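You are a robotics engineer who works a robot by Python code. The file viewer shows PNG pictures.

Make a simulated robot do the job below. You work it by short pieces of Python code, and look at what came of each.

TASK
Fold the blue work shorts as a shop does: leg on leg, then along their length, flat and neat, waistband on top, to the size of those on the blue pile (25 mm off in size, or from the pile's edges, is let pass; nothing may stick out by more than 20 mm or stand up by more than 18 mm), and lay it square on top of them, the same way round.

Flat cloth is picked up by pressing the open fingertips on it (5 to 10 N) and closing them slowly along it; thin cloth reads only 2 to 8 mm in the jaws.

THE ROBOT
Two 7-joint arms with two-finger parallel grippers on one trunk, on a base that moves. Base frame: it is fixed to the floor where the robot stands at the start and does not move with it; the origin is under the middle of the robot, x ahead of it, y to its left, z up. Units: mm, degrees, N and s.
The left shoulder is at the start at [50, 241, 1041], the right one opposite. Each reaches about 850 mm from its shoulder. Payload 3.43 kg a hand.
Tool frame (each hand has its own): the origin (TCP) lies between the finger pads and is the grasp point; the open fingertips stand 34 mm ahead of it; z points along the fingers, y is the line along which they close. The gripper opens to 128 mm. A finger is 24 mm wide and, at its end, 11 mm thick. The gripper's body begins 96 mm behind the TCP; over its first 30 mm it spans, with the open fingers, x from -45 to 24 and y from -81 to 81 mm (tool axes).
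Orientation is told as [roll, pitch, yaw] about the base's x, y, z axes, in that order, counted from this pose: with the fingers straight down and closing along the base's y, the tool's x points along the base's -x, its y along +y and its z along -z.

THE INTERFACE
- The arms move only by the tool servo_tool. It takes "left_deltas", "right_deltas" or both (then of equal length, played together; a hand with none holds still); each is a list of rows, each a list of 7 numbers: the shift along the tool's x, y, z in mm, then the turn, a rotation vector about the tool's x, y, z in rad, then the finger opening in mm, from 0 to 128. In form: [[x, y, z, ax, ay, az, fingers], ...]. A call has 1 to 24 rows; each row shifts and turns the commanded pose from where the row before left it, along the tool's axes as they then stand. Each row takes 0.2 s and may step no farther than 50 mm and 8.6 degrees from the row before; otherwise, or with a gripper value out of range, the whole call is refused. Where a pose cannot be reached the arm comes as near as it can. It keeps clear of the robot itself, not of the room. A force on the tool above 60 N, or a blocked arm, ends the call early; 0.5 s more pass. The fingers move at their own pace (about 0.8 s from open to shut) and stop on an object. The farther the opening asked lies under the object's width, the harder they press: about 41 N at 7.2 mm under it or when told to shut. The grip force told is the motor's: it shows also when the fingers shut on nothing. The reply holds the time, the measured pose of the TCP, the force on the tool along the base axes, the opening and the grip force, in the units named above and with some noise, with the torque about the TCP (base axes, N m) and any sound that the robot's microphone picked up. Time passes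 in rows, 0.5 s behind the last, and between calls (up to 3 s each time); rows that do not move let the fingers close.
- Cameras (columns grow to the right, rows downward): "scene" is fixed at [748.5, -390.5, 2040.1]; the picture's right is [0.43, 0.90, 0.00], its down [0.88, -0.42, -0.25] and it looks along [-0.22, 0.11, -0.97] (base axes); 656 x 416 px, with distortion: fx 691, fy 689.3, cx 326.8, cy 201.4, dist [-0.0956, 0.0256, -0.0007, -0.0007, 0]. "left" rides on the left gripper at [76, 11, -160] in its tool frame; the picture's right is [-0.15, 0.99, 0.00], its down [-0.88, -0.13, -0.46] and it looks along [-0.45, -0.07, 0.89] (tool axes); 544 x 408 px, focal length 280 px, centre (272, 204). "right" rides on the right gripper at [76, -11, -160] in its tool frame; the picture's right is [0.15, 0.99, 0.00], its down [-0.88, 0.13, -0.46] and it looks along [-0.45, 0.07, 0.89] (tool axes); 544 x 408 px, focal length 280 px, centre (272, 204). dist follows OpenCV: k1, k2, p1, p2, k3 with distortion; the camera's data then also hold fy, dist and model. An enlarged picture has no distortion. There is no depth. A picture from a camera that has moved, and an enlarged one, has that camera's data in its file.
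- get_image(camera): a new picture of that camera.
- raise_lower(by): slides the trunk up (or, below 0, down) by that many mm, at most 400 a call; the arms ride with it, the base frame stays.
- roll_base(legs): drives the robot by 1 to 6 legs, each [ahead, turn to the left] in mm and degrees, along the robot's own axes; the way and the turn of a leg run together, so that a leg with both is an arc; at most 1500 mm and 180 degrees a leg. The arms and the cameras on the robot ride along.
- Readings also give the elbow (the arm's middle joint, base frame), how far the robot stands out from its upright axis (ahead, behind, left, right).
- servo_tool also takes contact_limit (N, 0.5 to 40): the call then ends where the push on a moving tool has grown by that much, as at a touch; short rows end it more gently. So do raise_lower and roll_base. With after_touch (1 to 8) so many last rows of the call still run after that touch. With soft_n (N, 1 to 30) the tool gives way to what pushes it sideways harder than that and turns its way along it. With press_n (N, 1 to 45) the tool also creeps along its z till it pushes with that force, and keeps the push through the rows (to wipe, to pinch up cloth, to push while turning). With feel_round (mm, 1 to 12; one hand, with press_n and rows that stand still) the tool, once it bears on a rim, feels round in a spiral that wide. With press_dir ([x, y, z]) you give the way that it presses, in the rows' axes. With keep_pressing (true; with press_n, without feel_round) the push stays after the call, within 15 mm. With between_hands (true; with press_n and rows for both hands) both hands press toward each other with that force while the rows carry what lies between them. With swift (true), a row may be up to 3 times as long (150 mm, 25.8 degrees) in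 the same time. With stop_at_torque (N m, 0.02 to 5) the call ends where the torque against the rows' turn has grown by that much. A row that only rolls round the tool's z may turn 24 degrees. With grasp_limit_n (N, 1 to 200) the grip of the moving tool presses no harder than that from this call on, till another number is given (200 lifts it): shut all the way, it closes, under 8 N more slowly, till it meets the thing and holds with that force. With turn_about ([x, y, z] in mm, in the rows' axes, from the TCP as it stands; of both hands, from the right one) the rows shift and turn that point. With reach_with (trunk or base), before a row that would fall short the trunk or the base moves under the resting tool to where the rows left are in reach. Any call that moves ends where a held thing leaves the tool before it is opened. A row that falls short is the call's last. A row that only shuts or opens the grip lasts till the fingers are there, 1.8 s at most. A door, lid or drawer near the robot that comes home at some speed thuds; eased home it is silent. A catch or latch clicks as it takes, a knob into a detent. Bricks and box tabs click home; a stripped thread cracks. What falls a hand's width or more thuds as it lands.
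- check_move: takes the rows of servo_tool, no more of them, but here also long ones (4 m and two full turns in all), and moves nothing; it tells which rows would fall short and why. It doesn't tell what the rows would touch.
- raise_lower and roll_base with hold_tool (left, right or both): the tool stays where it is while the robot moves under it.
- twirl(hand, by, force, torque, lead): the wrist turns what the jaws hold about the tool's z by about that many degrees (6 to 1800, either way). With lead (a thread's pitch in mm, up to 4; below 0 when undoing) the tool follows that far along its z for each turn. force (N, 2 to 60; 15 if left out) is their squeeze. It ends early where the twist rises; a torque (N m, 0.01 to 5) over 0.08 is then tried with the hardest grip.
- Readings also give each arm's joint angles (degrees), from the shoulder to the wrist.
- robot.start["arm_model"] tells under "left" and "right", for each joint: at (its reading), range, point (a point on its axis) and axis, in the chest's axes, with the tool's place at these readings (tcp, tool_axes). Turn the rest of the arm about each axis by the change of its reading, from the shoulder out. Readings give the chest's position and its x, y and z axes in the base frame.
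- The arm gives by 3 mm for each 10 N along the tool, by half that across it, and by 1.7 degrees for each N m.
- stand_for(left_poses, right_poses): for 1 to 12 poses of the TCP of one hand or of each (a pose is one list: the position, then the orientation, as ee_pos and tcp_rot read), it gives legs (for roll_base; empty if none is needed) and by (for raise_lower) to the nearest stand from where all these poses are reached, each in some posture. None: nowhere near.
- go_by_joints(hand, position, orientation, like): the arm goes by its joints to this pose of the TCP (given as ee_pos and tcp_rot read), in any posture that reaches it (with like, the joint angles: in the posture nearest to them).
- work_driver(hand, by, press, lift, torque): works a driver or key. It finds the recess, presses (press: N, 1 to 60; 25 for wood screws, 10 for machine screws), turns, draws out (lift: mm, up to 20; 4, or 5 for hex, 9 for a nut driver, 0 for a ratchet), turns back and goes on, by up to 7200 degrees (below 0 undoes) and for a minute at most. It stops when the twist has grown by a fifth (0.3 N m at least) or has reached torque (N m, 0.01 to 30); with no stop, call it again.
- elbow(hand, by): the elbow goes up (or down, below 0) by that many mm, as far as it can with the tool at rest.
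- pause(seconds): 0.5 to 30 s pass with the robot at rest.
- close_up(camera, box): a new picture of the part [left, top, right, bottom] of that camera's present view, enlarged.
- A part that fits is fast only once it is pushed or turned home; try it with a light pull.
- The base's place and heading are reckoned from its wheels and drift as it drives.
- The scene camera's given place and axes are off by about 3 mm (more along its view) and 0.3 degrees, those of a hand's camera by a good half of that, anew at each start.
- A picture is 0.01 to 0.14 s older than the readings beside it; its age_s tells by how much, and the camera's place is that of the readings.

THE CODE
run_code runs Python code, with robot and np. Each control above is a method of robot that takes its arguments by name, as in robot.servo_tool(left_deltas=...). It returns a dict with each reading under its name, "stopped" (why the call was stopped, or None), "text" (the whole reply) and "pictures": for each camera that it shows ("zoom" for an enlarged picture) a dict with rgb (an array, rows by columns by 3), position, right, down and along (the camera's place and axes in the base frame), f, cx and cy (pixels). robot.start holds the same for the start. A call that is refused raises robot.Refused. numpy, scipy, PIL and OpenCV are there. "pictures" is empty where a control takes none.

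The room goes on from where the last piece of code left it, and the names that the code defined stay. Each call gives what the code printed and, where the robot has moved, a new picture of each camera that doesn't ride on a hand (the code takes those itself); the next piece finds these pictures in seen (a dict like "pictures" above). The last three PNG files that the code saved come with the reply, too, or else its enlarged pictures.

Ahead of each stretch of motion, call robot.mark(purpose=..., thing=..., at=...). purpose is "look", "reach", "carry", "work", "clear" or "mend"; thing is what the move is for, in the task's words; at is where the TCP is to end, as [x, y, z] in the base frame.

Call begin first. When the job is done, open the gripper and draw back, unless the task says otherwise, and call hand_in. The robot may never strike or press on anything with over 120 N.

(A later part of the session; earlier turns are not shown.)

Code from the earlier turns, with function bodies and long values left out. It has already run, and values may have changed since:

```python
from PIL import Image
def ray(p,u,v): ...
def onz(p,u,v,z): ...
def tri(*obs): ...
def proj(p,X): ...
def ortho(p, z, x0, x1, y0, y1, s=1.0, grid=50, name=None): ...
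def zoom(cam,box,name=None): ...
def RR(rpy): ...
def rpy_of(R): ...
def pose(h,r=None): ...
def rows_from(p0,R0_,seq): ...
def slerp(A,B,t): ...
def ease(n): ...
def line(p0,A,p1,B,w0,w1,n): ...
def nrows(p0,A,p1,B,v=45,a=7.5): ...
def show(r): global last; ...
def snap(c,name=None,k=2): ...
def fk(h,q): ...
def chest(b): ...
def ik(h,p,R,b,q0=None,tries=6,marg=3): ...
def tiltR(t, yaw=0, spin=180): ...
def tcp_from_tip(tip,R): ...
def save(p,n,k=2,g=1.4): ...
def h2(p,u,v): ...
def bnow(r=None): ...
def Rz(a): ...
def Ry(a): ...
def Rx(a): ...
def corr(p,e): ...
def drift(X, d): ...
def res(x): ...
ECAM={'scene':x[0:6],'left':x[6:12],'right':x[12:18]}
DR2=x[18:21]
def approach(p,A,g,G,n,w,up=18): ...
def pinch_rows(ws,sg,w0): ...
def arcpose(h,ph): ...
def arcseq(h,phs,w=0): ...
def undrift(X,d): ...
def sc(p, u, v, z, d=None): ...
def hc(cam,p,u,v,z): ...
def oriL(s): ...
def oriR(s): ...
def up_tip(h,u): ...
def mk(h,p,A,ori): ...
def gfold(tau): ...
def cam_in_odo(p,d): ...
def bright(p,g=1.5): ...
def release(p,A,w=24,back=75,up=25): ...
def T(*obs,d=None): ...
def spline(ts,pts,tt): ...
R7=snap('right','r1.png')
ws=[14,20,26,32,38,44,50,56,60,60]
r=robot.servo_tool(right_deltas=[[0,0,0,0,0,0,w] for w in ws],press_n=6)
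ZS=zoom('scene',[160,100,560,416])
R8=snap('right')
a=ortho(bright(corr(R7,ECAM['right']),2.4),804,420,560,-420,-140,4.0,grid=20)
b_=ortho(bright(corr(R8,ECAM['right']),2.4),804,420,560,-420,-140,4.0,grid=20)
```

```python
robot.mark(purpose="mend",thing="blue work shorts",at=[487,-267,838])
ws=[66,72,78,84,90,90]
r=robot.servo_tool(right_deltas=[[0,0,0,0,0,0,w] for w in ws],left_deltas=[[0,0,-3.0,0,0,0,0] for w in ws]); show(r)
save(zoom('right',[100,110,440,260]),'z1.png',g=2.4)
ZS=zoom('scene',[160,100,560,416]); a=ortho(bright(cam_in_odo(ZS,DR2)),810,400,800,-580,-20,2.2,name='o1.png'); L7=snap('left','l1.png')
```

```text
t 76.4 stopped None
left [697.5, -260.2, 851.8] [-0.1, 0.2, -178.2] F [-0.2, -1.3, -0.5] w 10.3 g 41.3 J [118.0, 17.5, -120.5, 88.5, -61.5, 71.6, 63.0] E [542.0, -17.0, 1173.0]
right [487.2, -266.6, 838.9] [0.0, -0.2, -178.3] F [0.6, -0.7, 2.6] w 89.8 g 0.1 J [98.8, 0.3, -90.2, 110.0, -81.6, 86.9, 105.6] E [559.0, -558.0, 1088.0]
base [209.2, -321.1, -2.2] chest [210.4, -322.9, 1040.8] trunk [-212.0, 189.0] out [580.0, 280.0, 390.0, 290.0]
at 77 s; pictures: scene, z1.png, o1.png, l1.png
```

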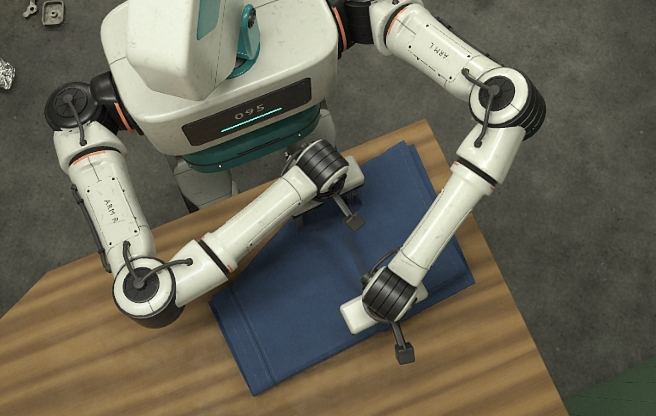

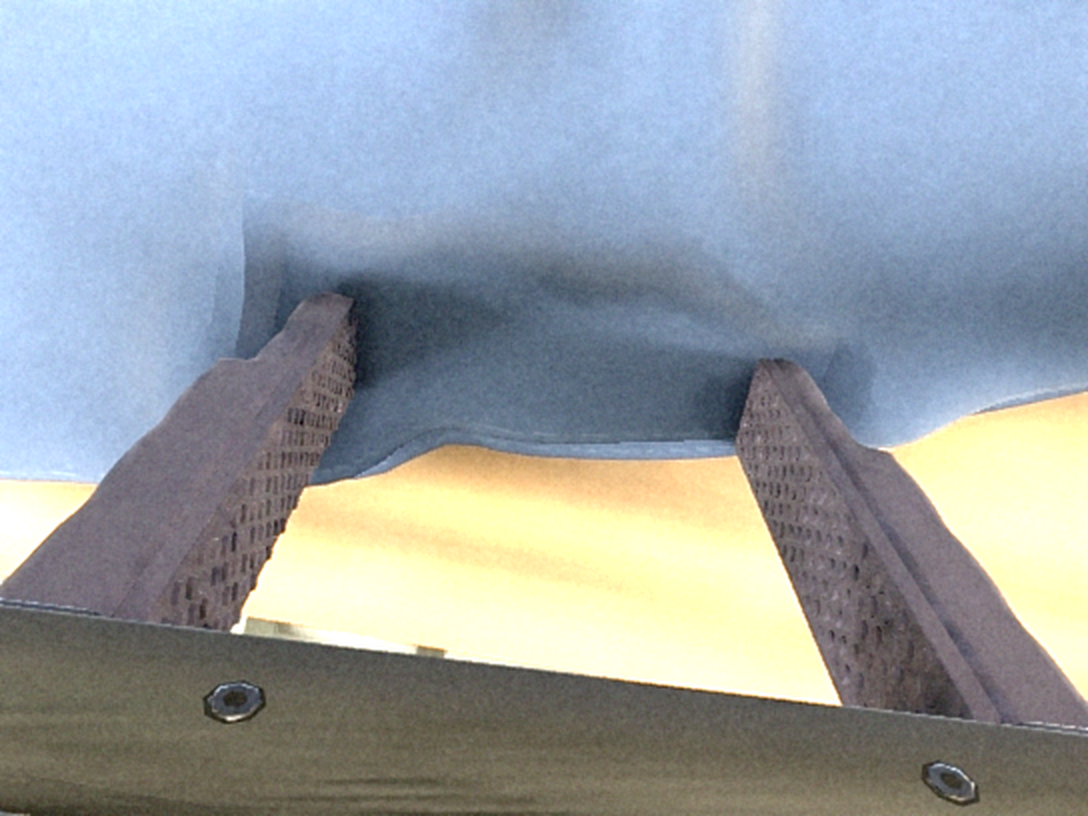

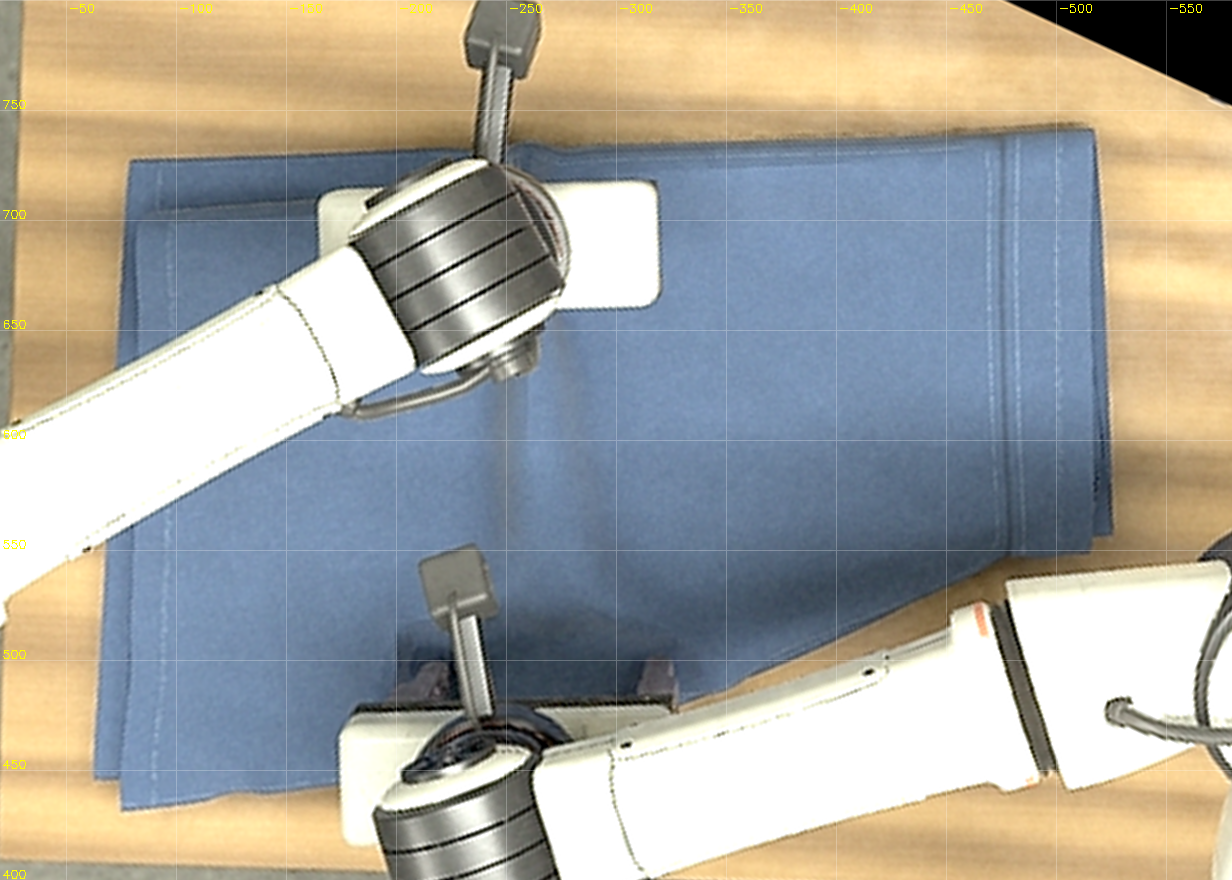

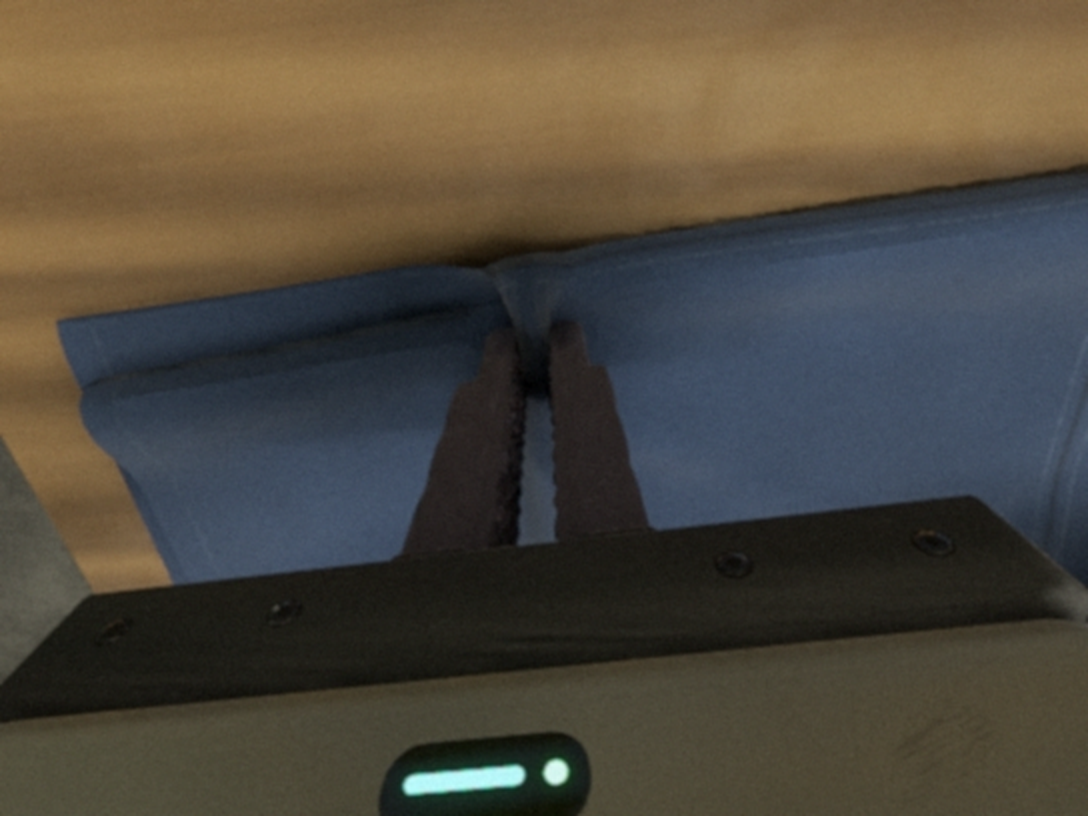

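```python
r=robot.servo_tool(right_deltas=[[0,0,0,0,0,0,90]]*6,press_n=13); show(r)
ws=[85,80,75,70,65,60,55,50,45,40,35,30]
r=robot.servo_tool(right_deltas=[[0,0,0,0,0,0,w] for w in ws],left_deltas=[[0,0,-1.5,0,0,0,0] for w in ws]); show(r)
save(zoom('right',[100,110,440,260]),'z1.png',g=2.4)
ZS=zoom('scene',[160,100,560,416]); a=ortho(bright(cam_in_odo(ZS,DR2)),810,400,800,-580,-20,2.2,name='o1.png')
```

```text
t 77.9 stopped None
left [697.7, -260.9, 852.1] [-0.1, 0.2, -178.2] F [-0.5, -1.2, -0.1] w 10.3 g 41.3 J [118.0, 17.3, -120.5, 88.3, -61.5, 71.7, 63.0] E [543.0, -18.0, 1173.0]
right [487.2, -266.7, 837.7] [0.0, 0.0, -178.2] F [0.2, -2.4, 12.9] w 89.8 g 0.1 J [98.7, 0.3, -90.3, 110.0, -81.9, 86.7, 105.7] E [559.0, -558.0, 1087.0]
base [209.2, -321.1, -2.2] chest [210.1, -323.1, 1040.8] trunk [-212.0, 189.0] out [580.0, 280.0, 390.0, 290.0]
t 80.8 stopped None
left [697.3, -261.0, 870.4] [-0.1, 0.3, -178.2] F [0.8, 0.1, -0.3] w 10.3 g 41.0 J [119.5, 17.6, -119.4, 87.8, -60.3, 73.8, 62.5] E [539.0, -16.0, 1180.0]
right [487.4, -265.9, 837.9] [-0.1, 0.1, -178.6] F [0.0, -0.2, 11.3] w 29.3 g 3.0 J [98.8, 0.2, -90.3, 110.1, -82.0, 86.6, 106.1] E [559.0, -558.0, 1088.0]
base [209.2, -321.1, -2.2] chest [210.2, -323.0, 1040.8] trunk [-212.0, 189.0] out [580.0, 280.0, 390.0, 290.0]
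at 81 s; pictures: scene, z1.png, o1.png
```

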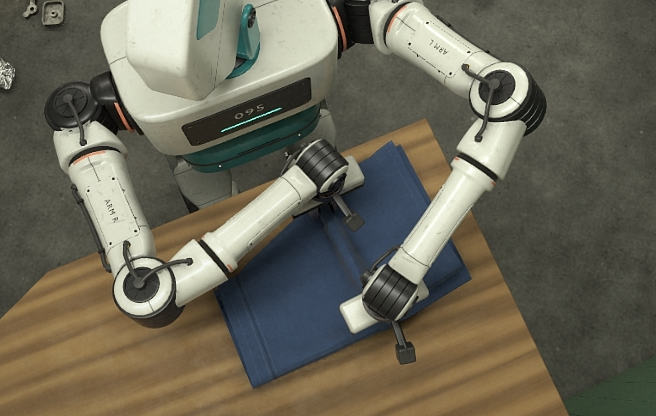

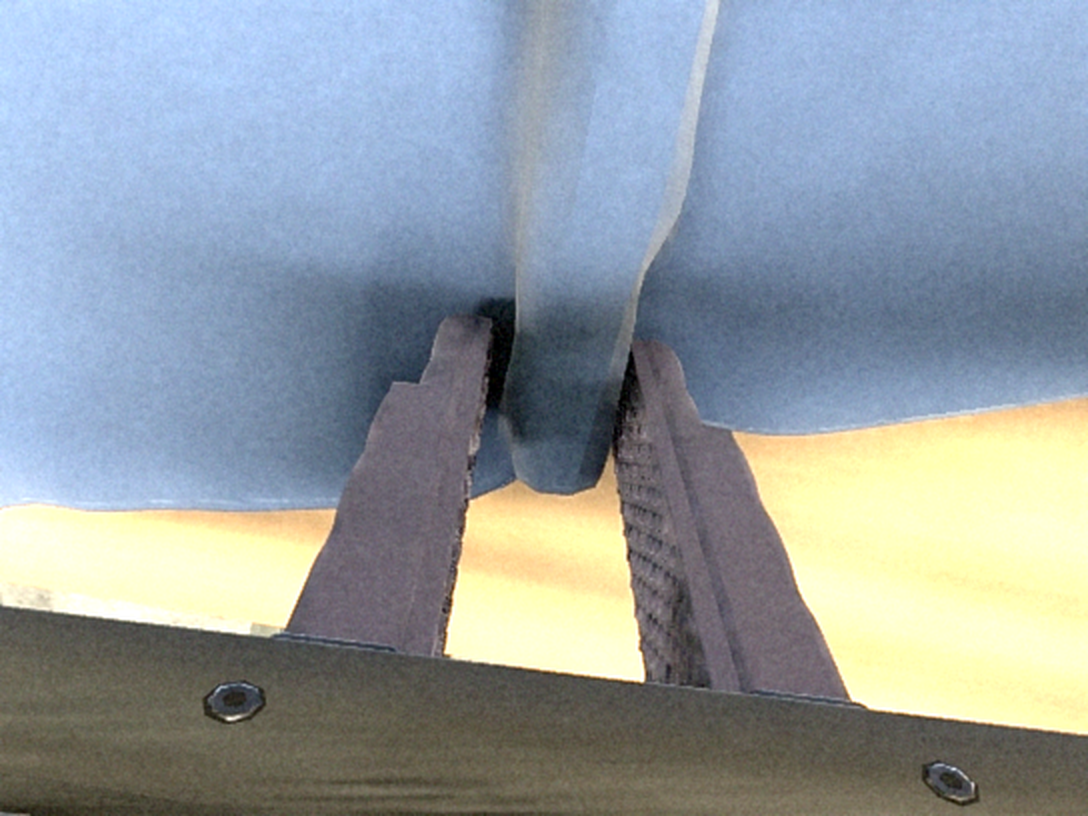

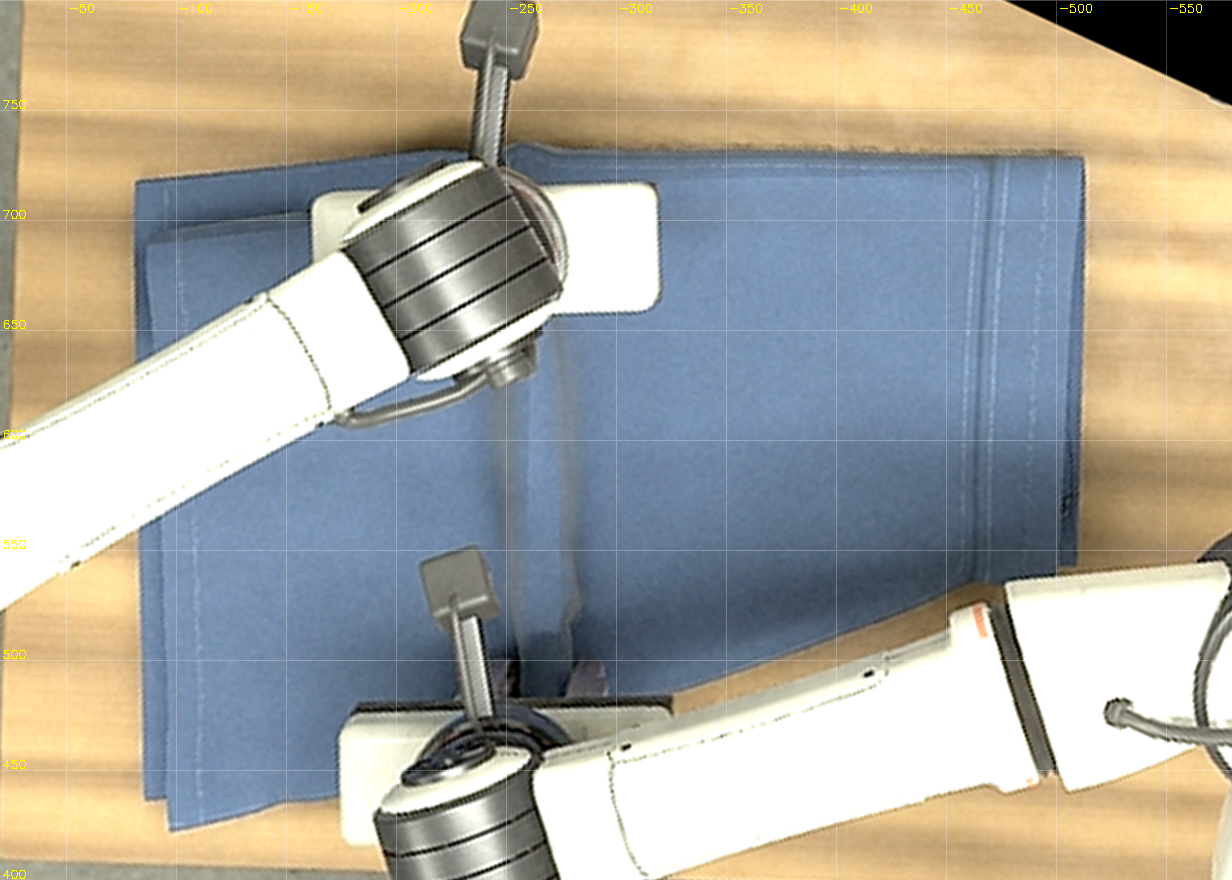

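```python
ws=[25,20,15,10,5,0,0,0]
r=robot.servo_tool(right_deltas=[[0,0,0,0,0,0,w] for w in ws]); show(r)
save(zoom('right',[100,110,440,260]),'z1.png',g=2.4)
ZS=zoom('scene',[160,100,560,416]); a=ortho(bright(cam_in_odo(ZS,DR2)),810,400,800,-580,-20,2.2,name='o1.png')
```

```text
t 82.3 stopped stopped in row 1 (right hand): the held thing left the tool; the commanded pose is now the measured one
left [697.6, -260.8, 870.1] [-0.1, 0.2, -178.2] F [0.9, 0.3, -0.5] w 10.3 g 41.5 J [119.5, 17.6, -119.4, 87.8, -60.3, 73.8, 62.5] E [539.0, -17.0, 1180.0]
right [487.4, -266.0, 839.1] [0.1, 0.3, -178.8] F [-1.0, -1.0, 2.9] w 23.5 g 0.8 J [99.0, 0.0, -90.2, 110.1, -81.8, 86.9, 106.4] E [558.0, -557.0, 1089.0]
base [209.2, -321.2, -2.2] chest [210.5, -322.9, 1040.6] trunk [-212.0, 189.0] out [580.0, 280.0, 390.0, 290.0]
at 82 s; pictures: scene, z1.png, o1.png
```

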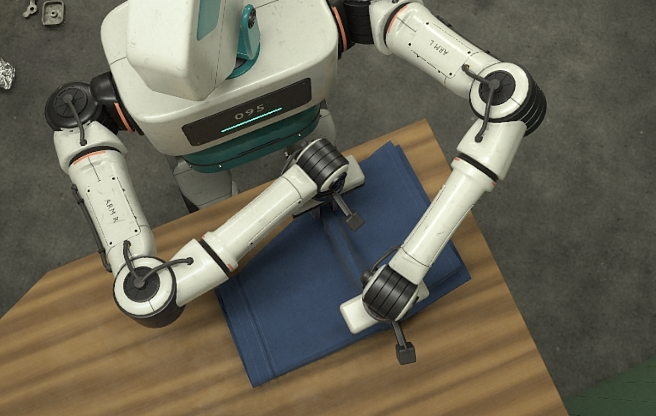

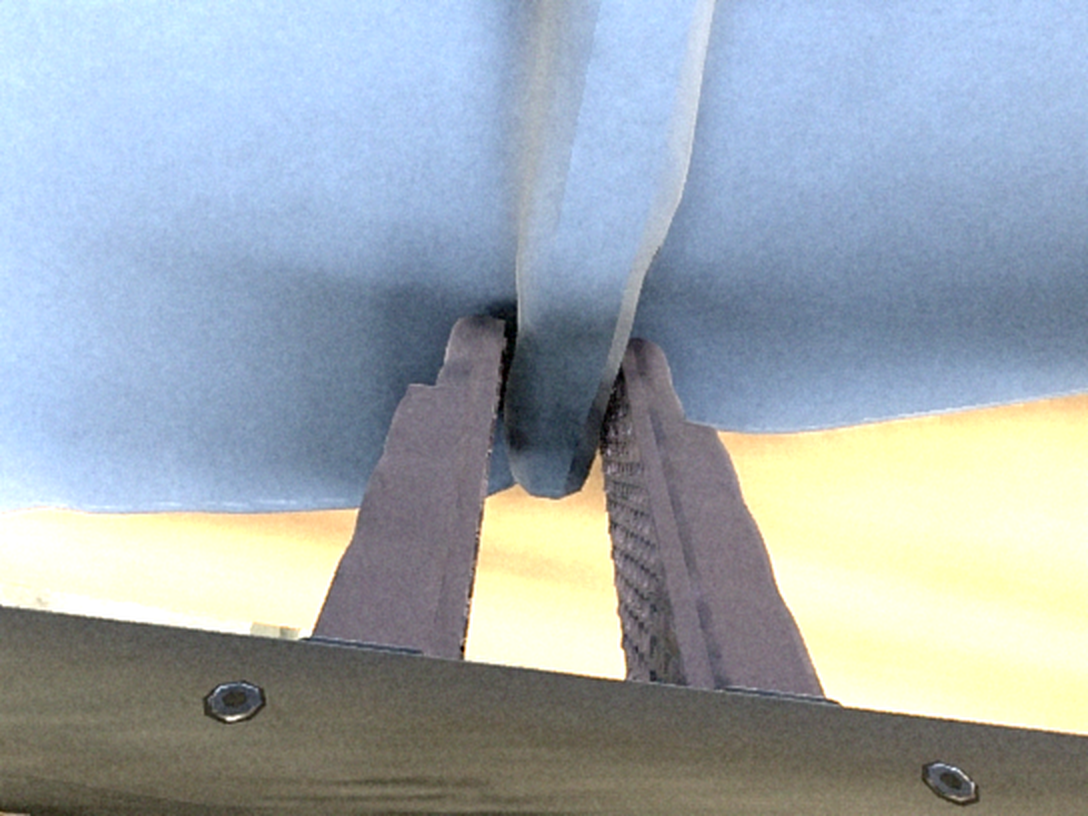

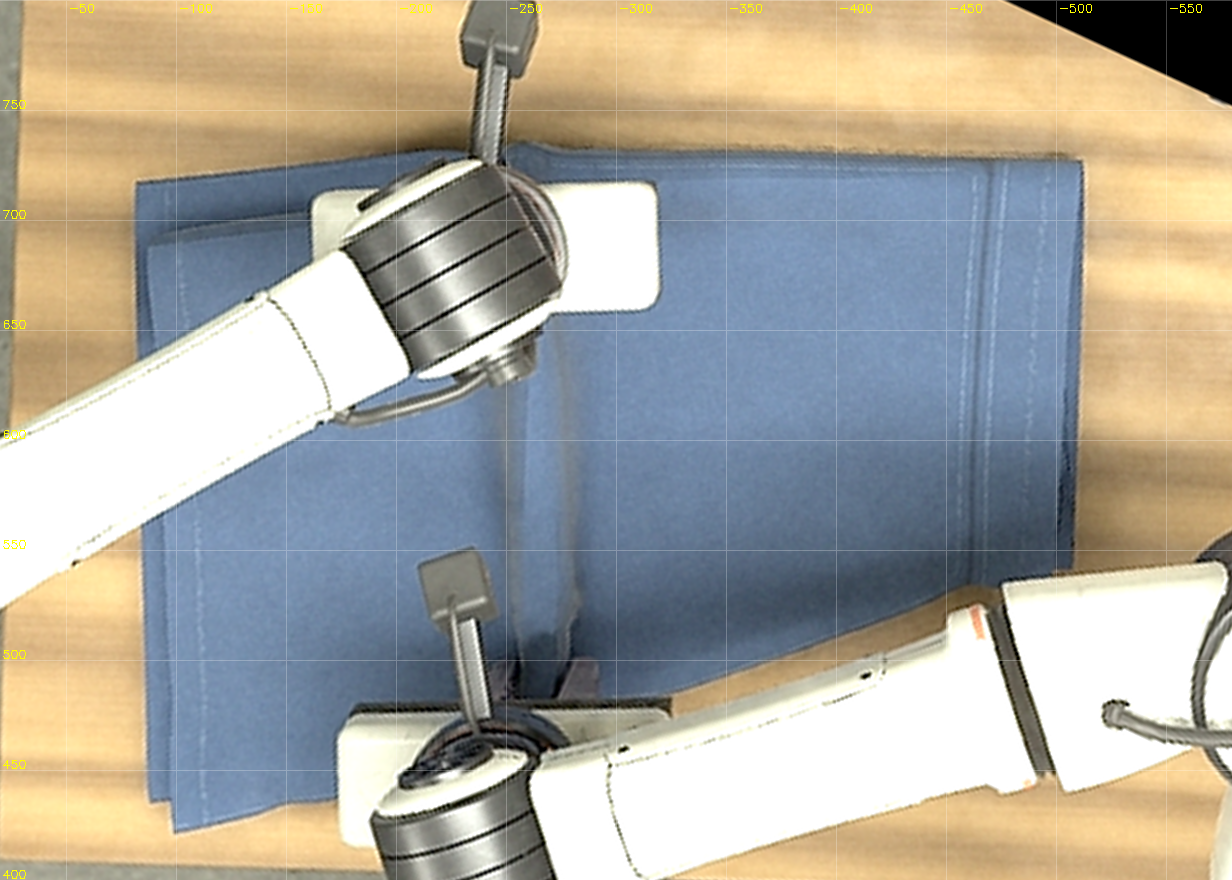

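```python
ws=[23.5,23.5,23.5,18,12,6,0,0,0,0]
r=robot.servo_tool(right_deltas=[[0,0,0,0,0,0,w] for w in ws],press_n=11); show(r)
save(zoom('right',[100,110,440,260]),'z1.png',g=2.4)
ZS=zoom('scene',[160,100,560,416]); a=ortho(bright(cam_in_odo(ZS,DR2)),810,400,800,-580,-20,2.2,name='o1.png')
```

```text
t 85.1 stopped None
left [697.4, -260.8, 870.3] [-0.1, 0.3, -178.2] F [0.9, 0.2, -0.6] w 10.3 g 41.1 J [119.5, 17.6, -119.4, 87.8, -60.3, 73.8, 62.5] E [539.0, -17.0, 1180.0]
right [488.5, -265.0, 838.2] [-0.1, 0.3, -178.8] F [-0.7, 0.5, 11.5] w 8.4 g 40.0 J [98.9, 0.0, -90.3, 109.9, -82.1, 86.7, 106.2] E [558.0, -557.0, 1088.0]
base [209.2, -321.1, -2.2] chest [210.2, -322.9, 1040.8] trunk [-212.0, 189.0] out [580.0, 280.0, 390.0, 290.0]
at 85 s; pictures: scene, z1.png, o1.png
```

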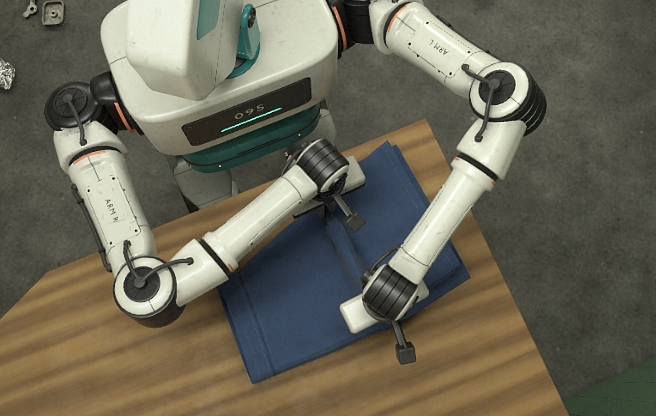

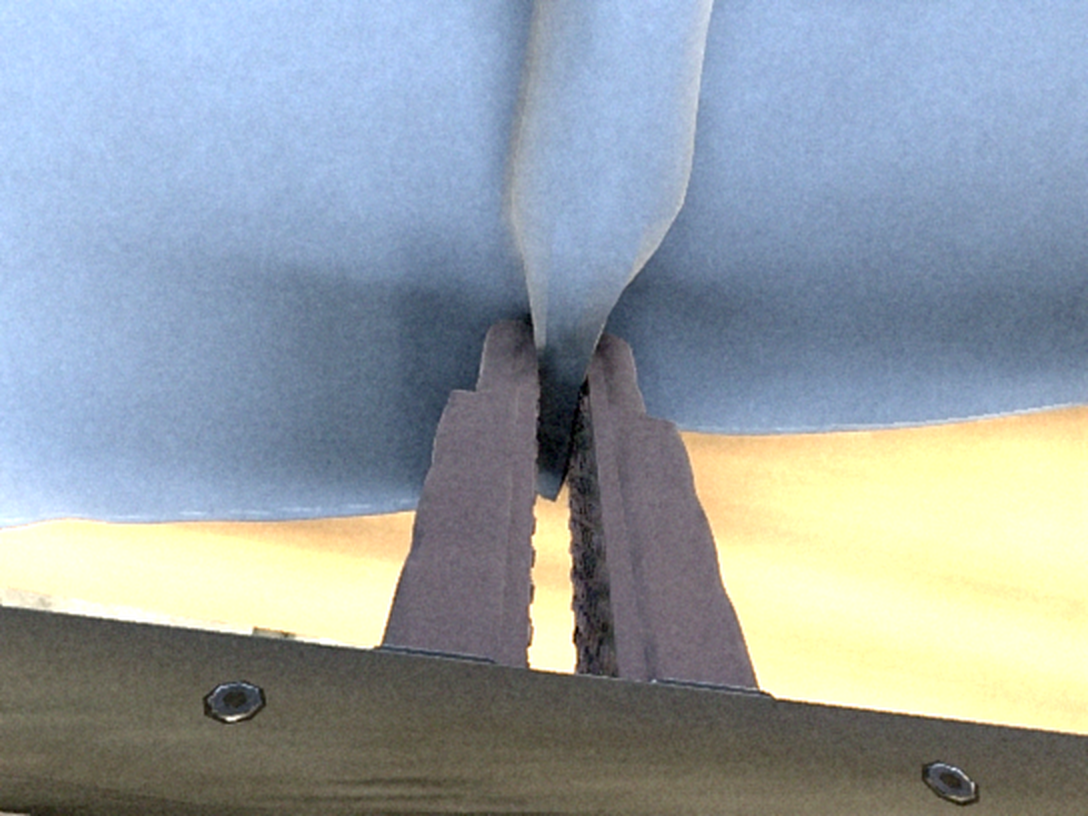

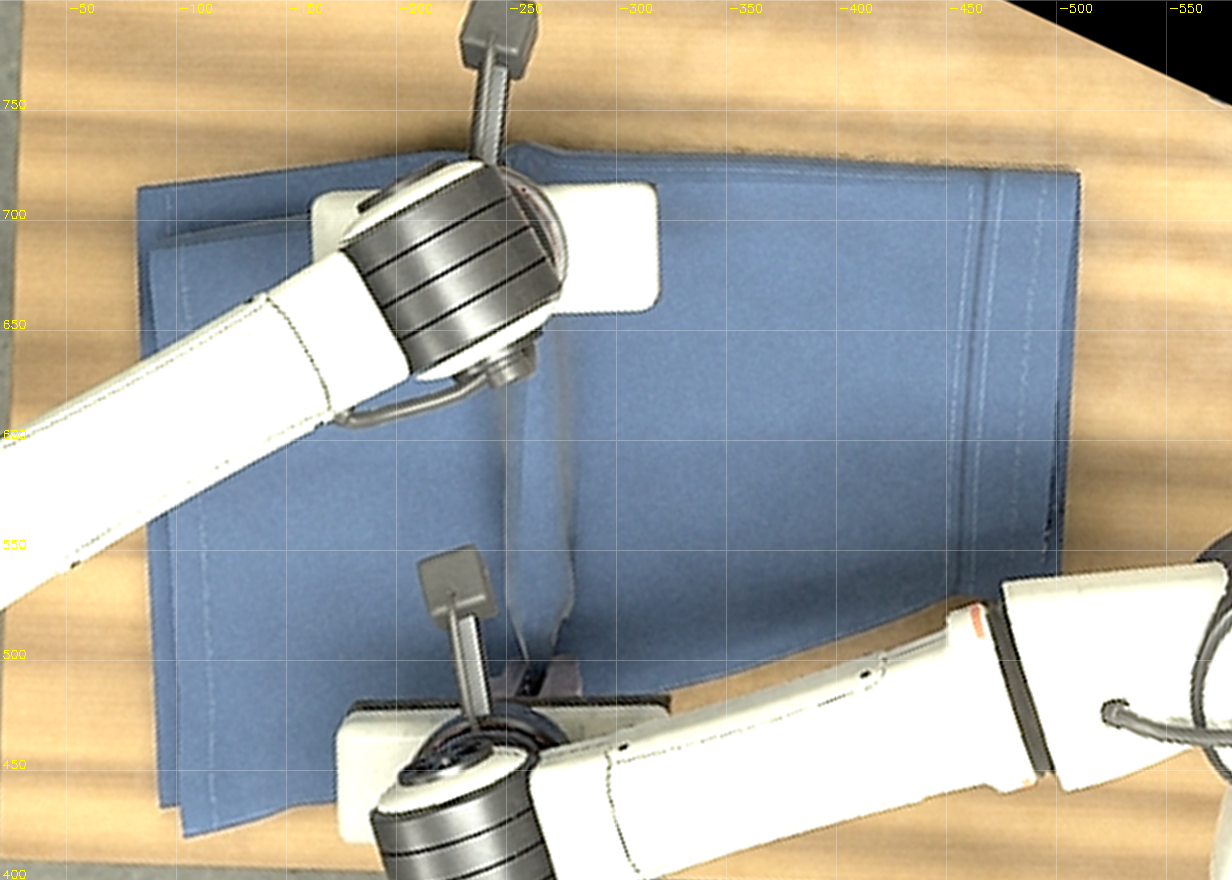

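```python
pL,AL=pose('left'); pR,AR=pose('right')
pRc=pR-[0,0,4]  # commanded pose lies a little deeper while pressing
eL=np.array([697.5,-260.8,1105+34.]); eR=np.array([488,-265.5,1083+34.])
sL=line(pL,AL,eL,AL,0,0,18); sR=line(pRc,AR,eR,AR,0,0,18)
rl=rows_from(pL,AL,sL); rr=rows_from(pRc,AR,sR)
t=robot.check_move(left_deltas=rl,right_deltas=rr)['text']; print(t)
if 'every row' in t:
    robot.mark(purpose="work",thing="blue work shorts",at=eL.tolist())
    r=robot.servo_tool(left_deltas=rl,right_deltas=rr); show(r)
    ZS=zoom('scene',[200,110,480,380]); save(ZS,'z1.png',g=1.4); R7=snap('right','r1.png'); L7=snap('left','l1.png')
```

```text
every row is in reach
t 89.2 stopped None
left [698.0, -261.3, 1138.7] [-0.1, 0.2, -178.2] F [-0.1, -1.3, -1.7] w 10.3 g 40.5 J [135.1, 6.6, -107.7, 49.3, -48.5, 110.7, 47.3] E [493.0, -75.0, 1256.0]
right [488.1, -265.3, 1116.2] [0.2, 0.0, -178.7] F [1.5, 0.5, -2.9] w 8.2 g 38.8 J [135.4, -0.5, -79.1, 79.8, -45.6, 104.7, 87.5] E [467.0, -551.0, 1264.0]
base [209.2, -321.1, -2.2] chest [210.8, -322.9, 1040.6] trunk [-212.0, 189.0] out [580.0, 280.0, 330.0, 290.0]
at 90 s; pictures: scene, z1.png, r1.png, l1.png
```

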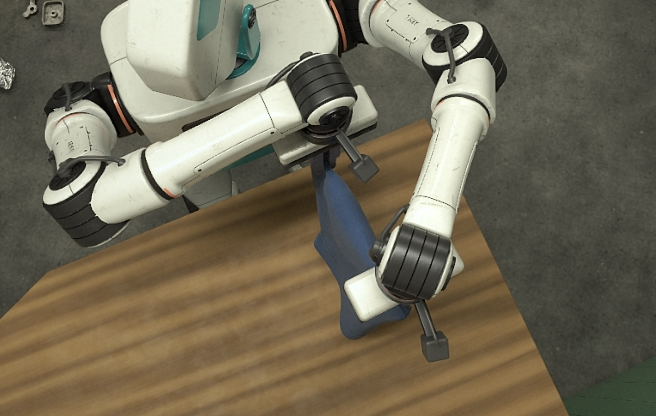

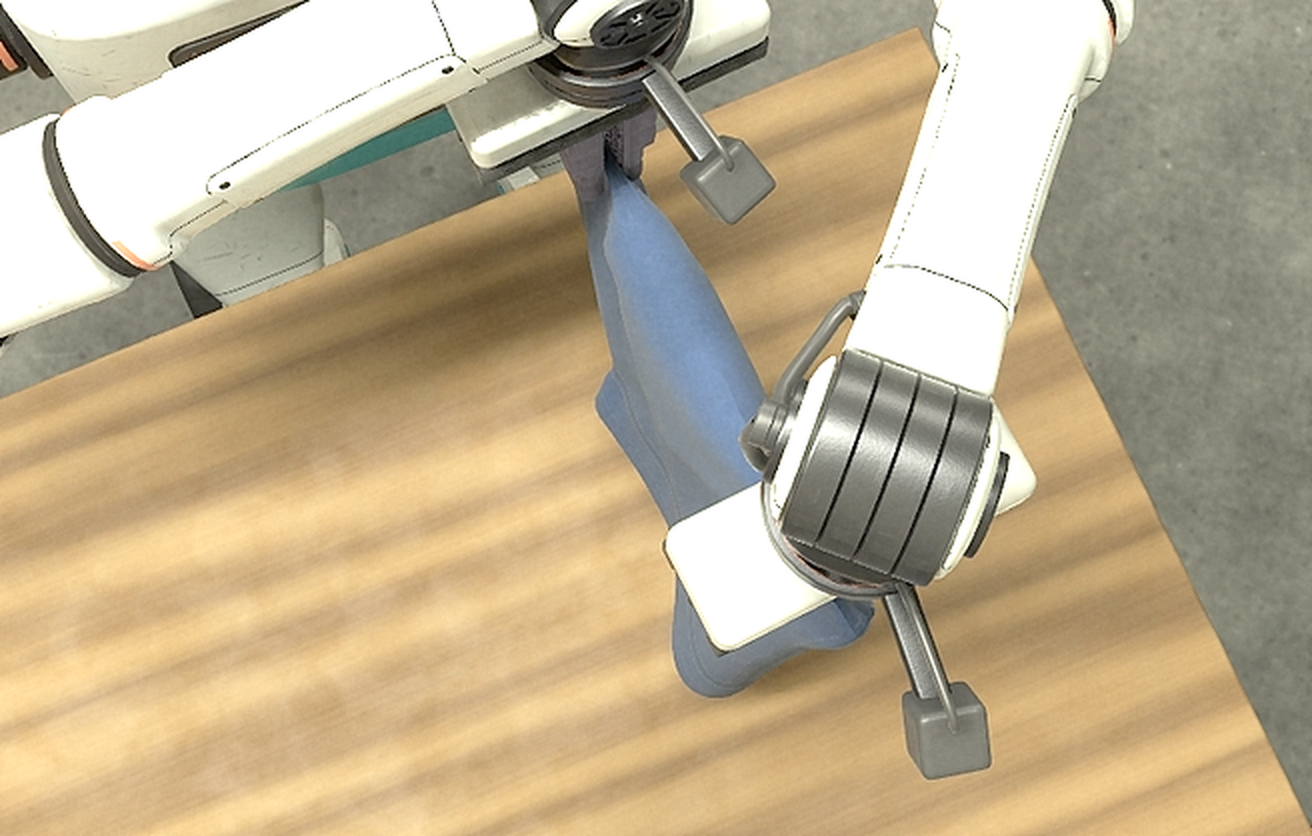

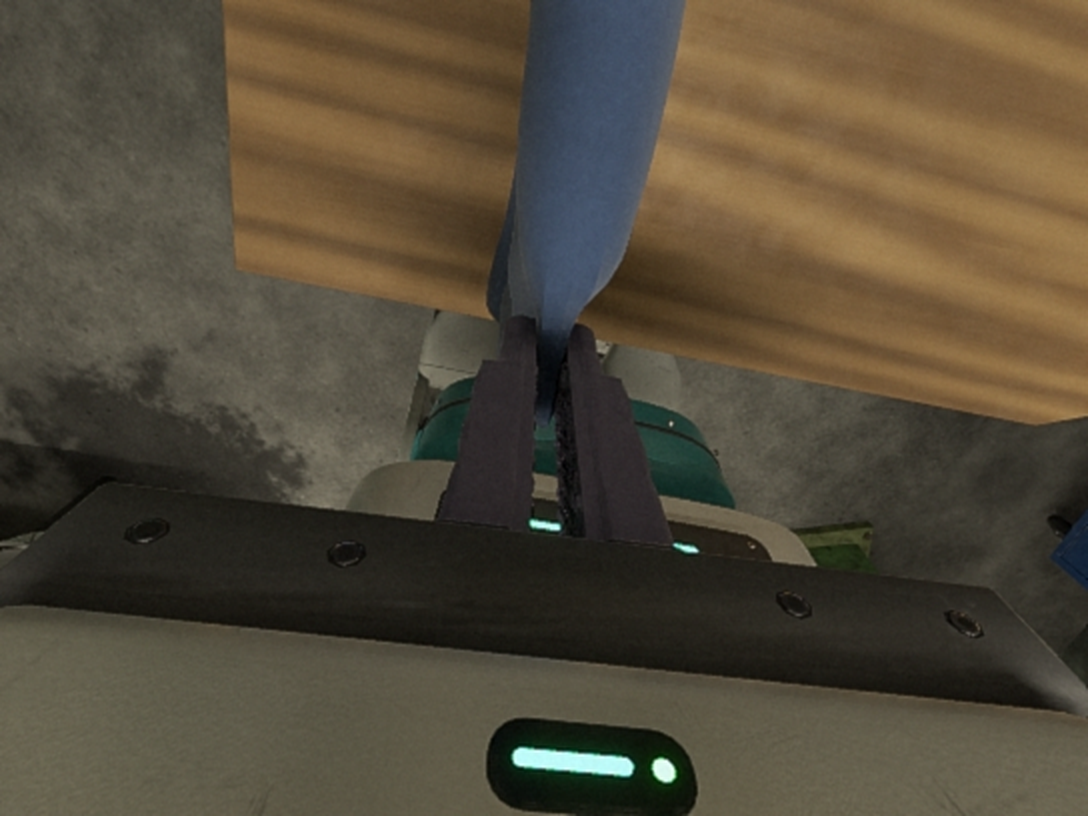

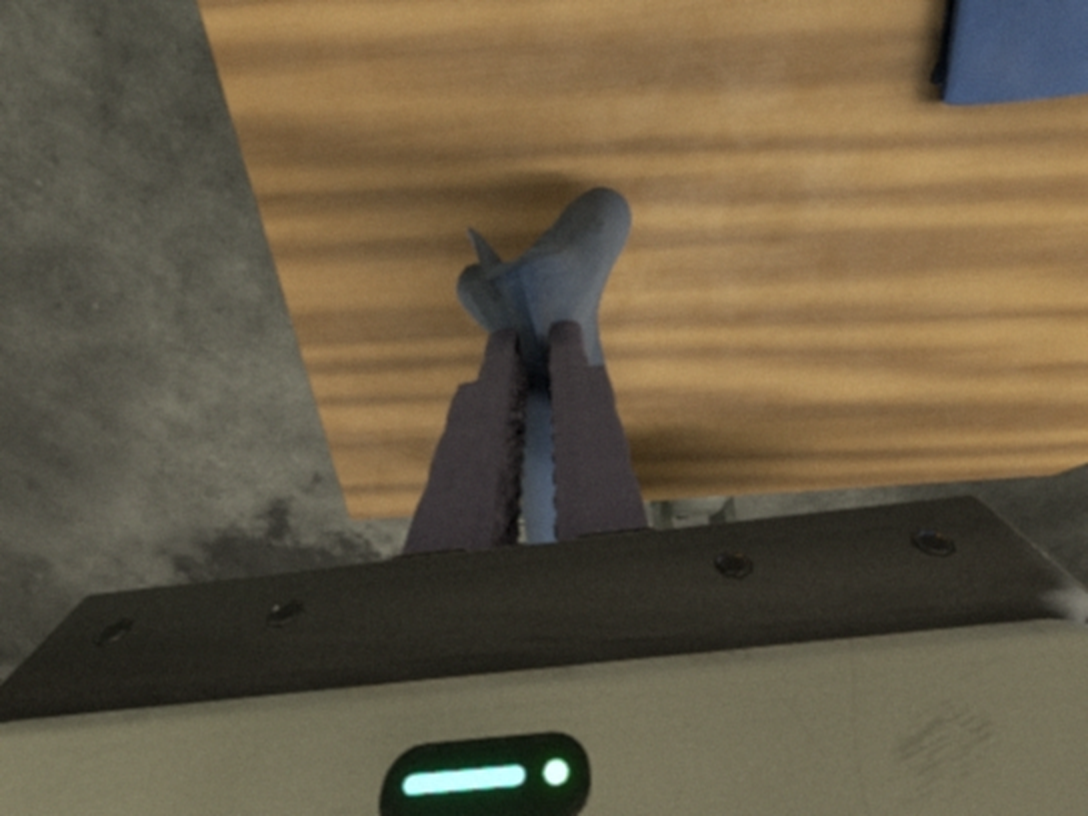

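```python
for z in (0,200,400):
    print(z,'green',hc('right',R7,870,523,z),hc('right',R7,800,530,z),hc('right',R7,875,570,z),'chest',hc('right',R7,1055,520,z),hc('right',R7,1053,560,z))
print('left dark',hc('right',R7,5,445,0),hc('right',R7,120,478,0))
print('pile corner',hc('left',L7,945,103,827))
save(zoom('left',[210,80,340,190]),'z1.png',g=1.9); save(zoom('right',[380,220,544,340]),'z2.png',g=2.2)
```

```text
0 green [ -292.1 -1351.6     0. ] [ -349.3 -1162.1     0. ] [ -457.4 -1443.      0. ] chest [ -194.7 -1872.5     0. ] [ -333.  -1953.3     0. ]
200 green [ -158.5 -1179.4   200. ] [ -206.7 -1019.6   200. ] [ -297.9 -1256.5   200. ] chest [  -76.3 -1618.7   200. ] [ -193.  -1686.9   200. ]
400 green [  -24.9 -1007.2   400. ] [ -64.2 -877.1  400. ] [ -138.4 -1070.    400. ] chest [   42. -1365.   400.] [  -53.  -1420.5   400. ]
left dark [-423.9 1019.2    0. ] [-483.1  739.     0. ]
pile corner [ 753.4 -564.9  827. ]
at 92 s; pictures: z1.png, z2.png
```

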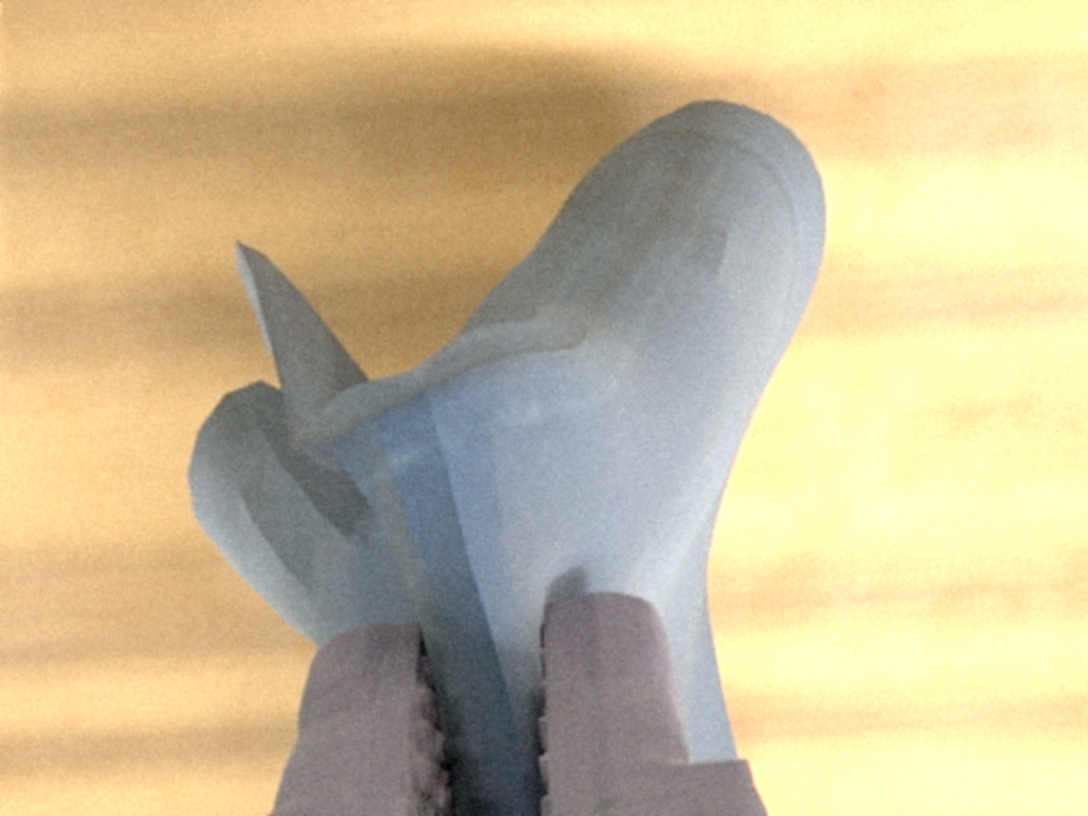

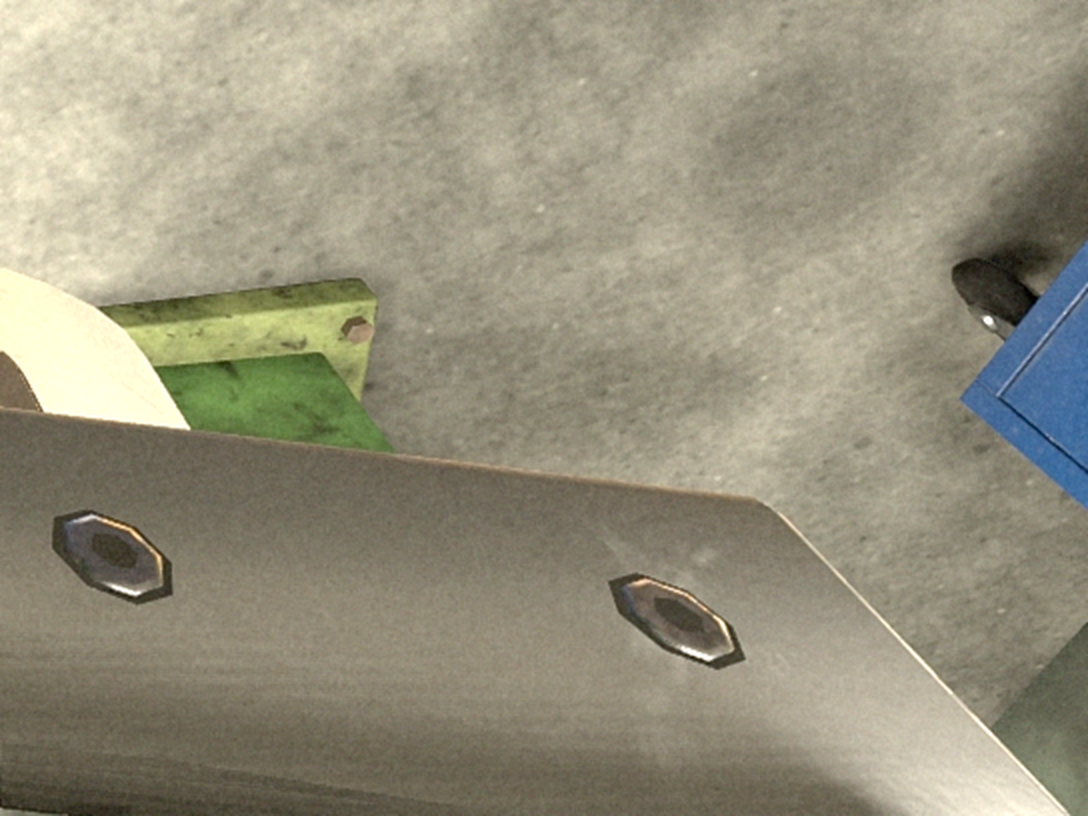

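```python
DH=209.5
def pair(c,psi,t,dz=22,dx=0):
    # c: tip of the left hand minus half the span; returns TCP poses
    e=np.array([np.cos(np.radians(psi)),np.sin(np.radians(psi)),0]); f=np.array([e[1],-e[0],0])
    R=Rz(psi-90)@tiltR(t,0,270); c=np.array(c,float)
    a=c+e*DH/2; b=c-e*DH/2-[0,0,dz]+f*dx
    return (tcp_from_tip(a,R),R,0),(tcp_from_tip(b,R),R,0)
pL,AL=pose('left'); pR,AR=pose('right')
c0=np.array([593,-263.3,1105.]); c1=np.array([790,-371,1110.])
rot=[pair(c0*(1-t)+c1*t,1.2+86.6*t,45*t**1.5) for t in ease(20)]
rl=rows_from(pL,AL,[a for a,b in rot]); rr=rows_from(pR,AR,[b for a,b in rot])
print(max(np.degrees(np.linalg.norm(r[3:6])) for r in rl))
print(robot.check_move(left_deltas=rl,right_deltas=rr)['text'])
dy=359
for xf,tf in ((1030,62),(1045,70),(1060,78)):
    test=rot[3::4]+[pair([x,-707+dy,z],90,t,dz,dx) for x,z,t,dz,dx in [(900,1105,55,22,0),(xf,1085,tf,22,0),(xf-10,1040,tf,22,0),(990,995,66,22,0),(920,990,62,22,0),(860,935,60,20,2),(810,885,60,12,10),(771,846,60,0,22)]]
    print(xf,robot.check_move(left_deltas=rows_from(pL,AL,[a for a,b in test]),right_deltas=rows_from(pR,AR,[b for a,b in test]))['text'])
```

```text
6.223731026396095
every row is in reach
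1030 left hand would fall short: row 13 (row 13: joint 5, 7 at its end (1 is at the shoulder); short by 16.0 mm and 0.0 degrees; another posture of the arm reaches the last pose; with reach_with the robot looks for a place from which the rows are in reach)
1045 left hand would fall short: row 13 (row 13: joint 5, 7 at its end (1 is at the shoulder); short by 16.0 mm and 0.0 degrees; another posture of the arm reaches the last pose; with reach_with the robot looks for a place from which the rows are in reach)
1060 left hand would fall short: row 13 (row 13: joint 5, 7 at its end (1 is at the shoulder); short by 16.0 mm and 0.0 degrees; another posture of the arm reaches the last pose; with reach_with the robot looks for a place from which the rows are in reach)
at 92 s; pictures: scene
```

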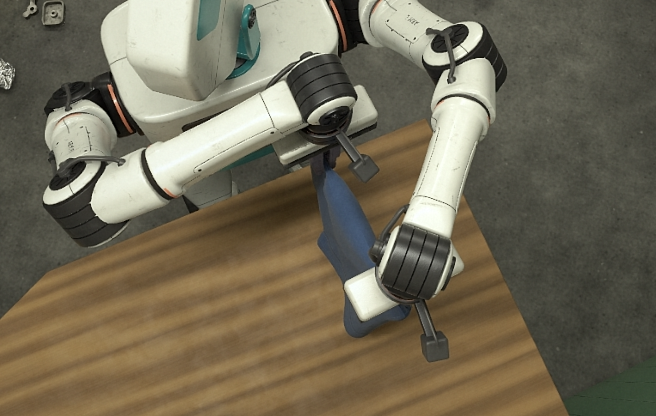

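```python
robot.mark(purpose="carry",thing="blue work shorts",at=rot[-1][0][0].tolist())
r=robot.servo_tool(left_deltas=rl,right_deltas=rr); show(r)
R7=snap('right','r1.png'); L7=snap('left','l1.png')
ZS=zoom('scene',[180,250,440,416]); save(ZS,'z1.png',g=1.4)
```

```text
t 96.2 stopped None
left [769.7, -265.5, 1133.5] [45.2, -0.1, -92.5] F [1.4, -1.7, 0.4] w 6.7 g 26.6 J [151.2, 17.2, -122.6, 91.0, -73.2, 62.8, 155.0] E [426.0, -14.0, 1300.0]
right [761.6, -474.8, 1111.6] [45.2, 0.4, -92.5] F [-0.3, 2.7, -1.7] w 7.4 g 36.6 J [134.5, 32.6, -102.3, 98.7, -92.5, 77.5, -23.0] E [443.0, -724.0, 1228.0]
base [209.2, -321.1, -2.2] chest [210.8, -322.9, 1040.8] trunk [-212.0, 189.0] out [590.0, 280.0, 390.0, 460.0]
at 97 s; pictures: scene, r1.png, l1.png, z1.png
```

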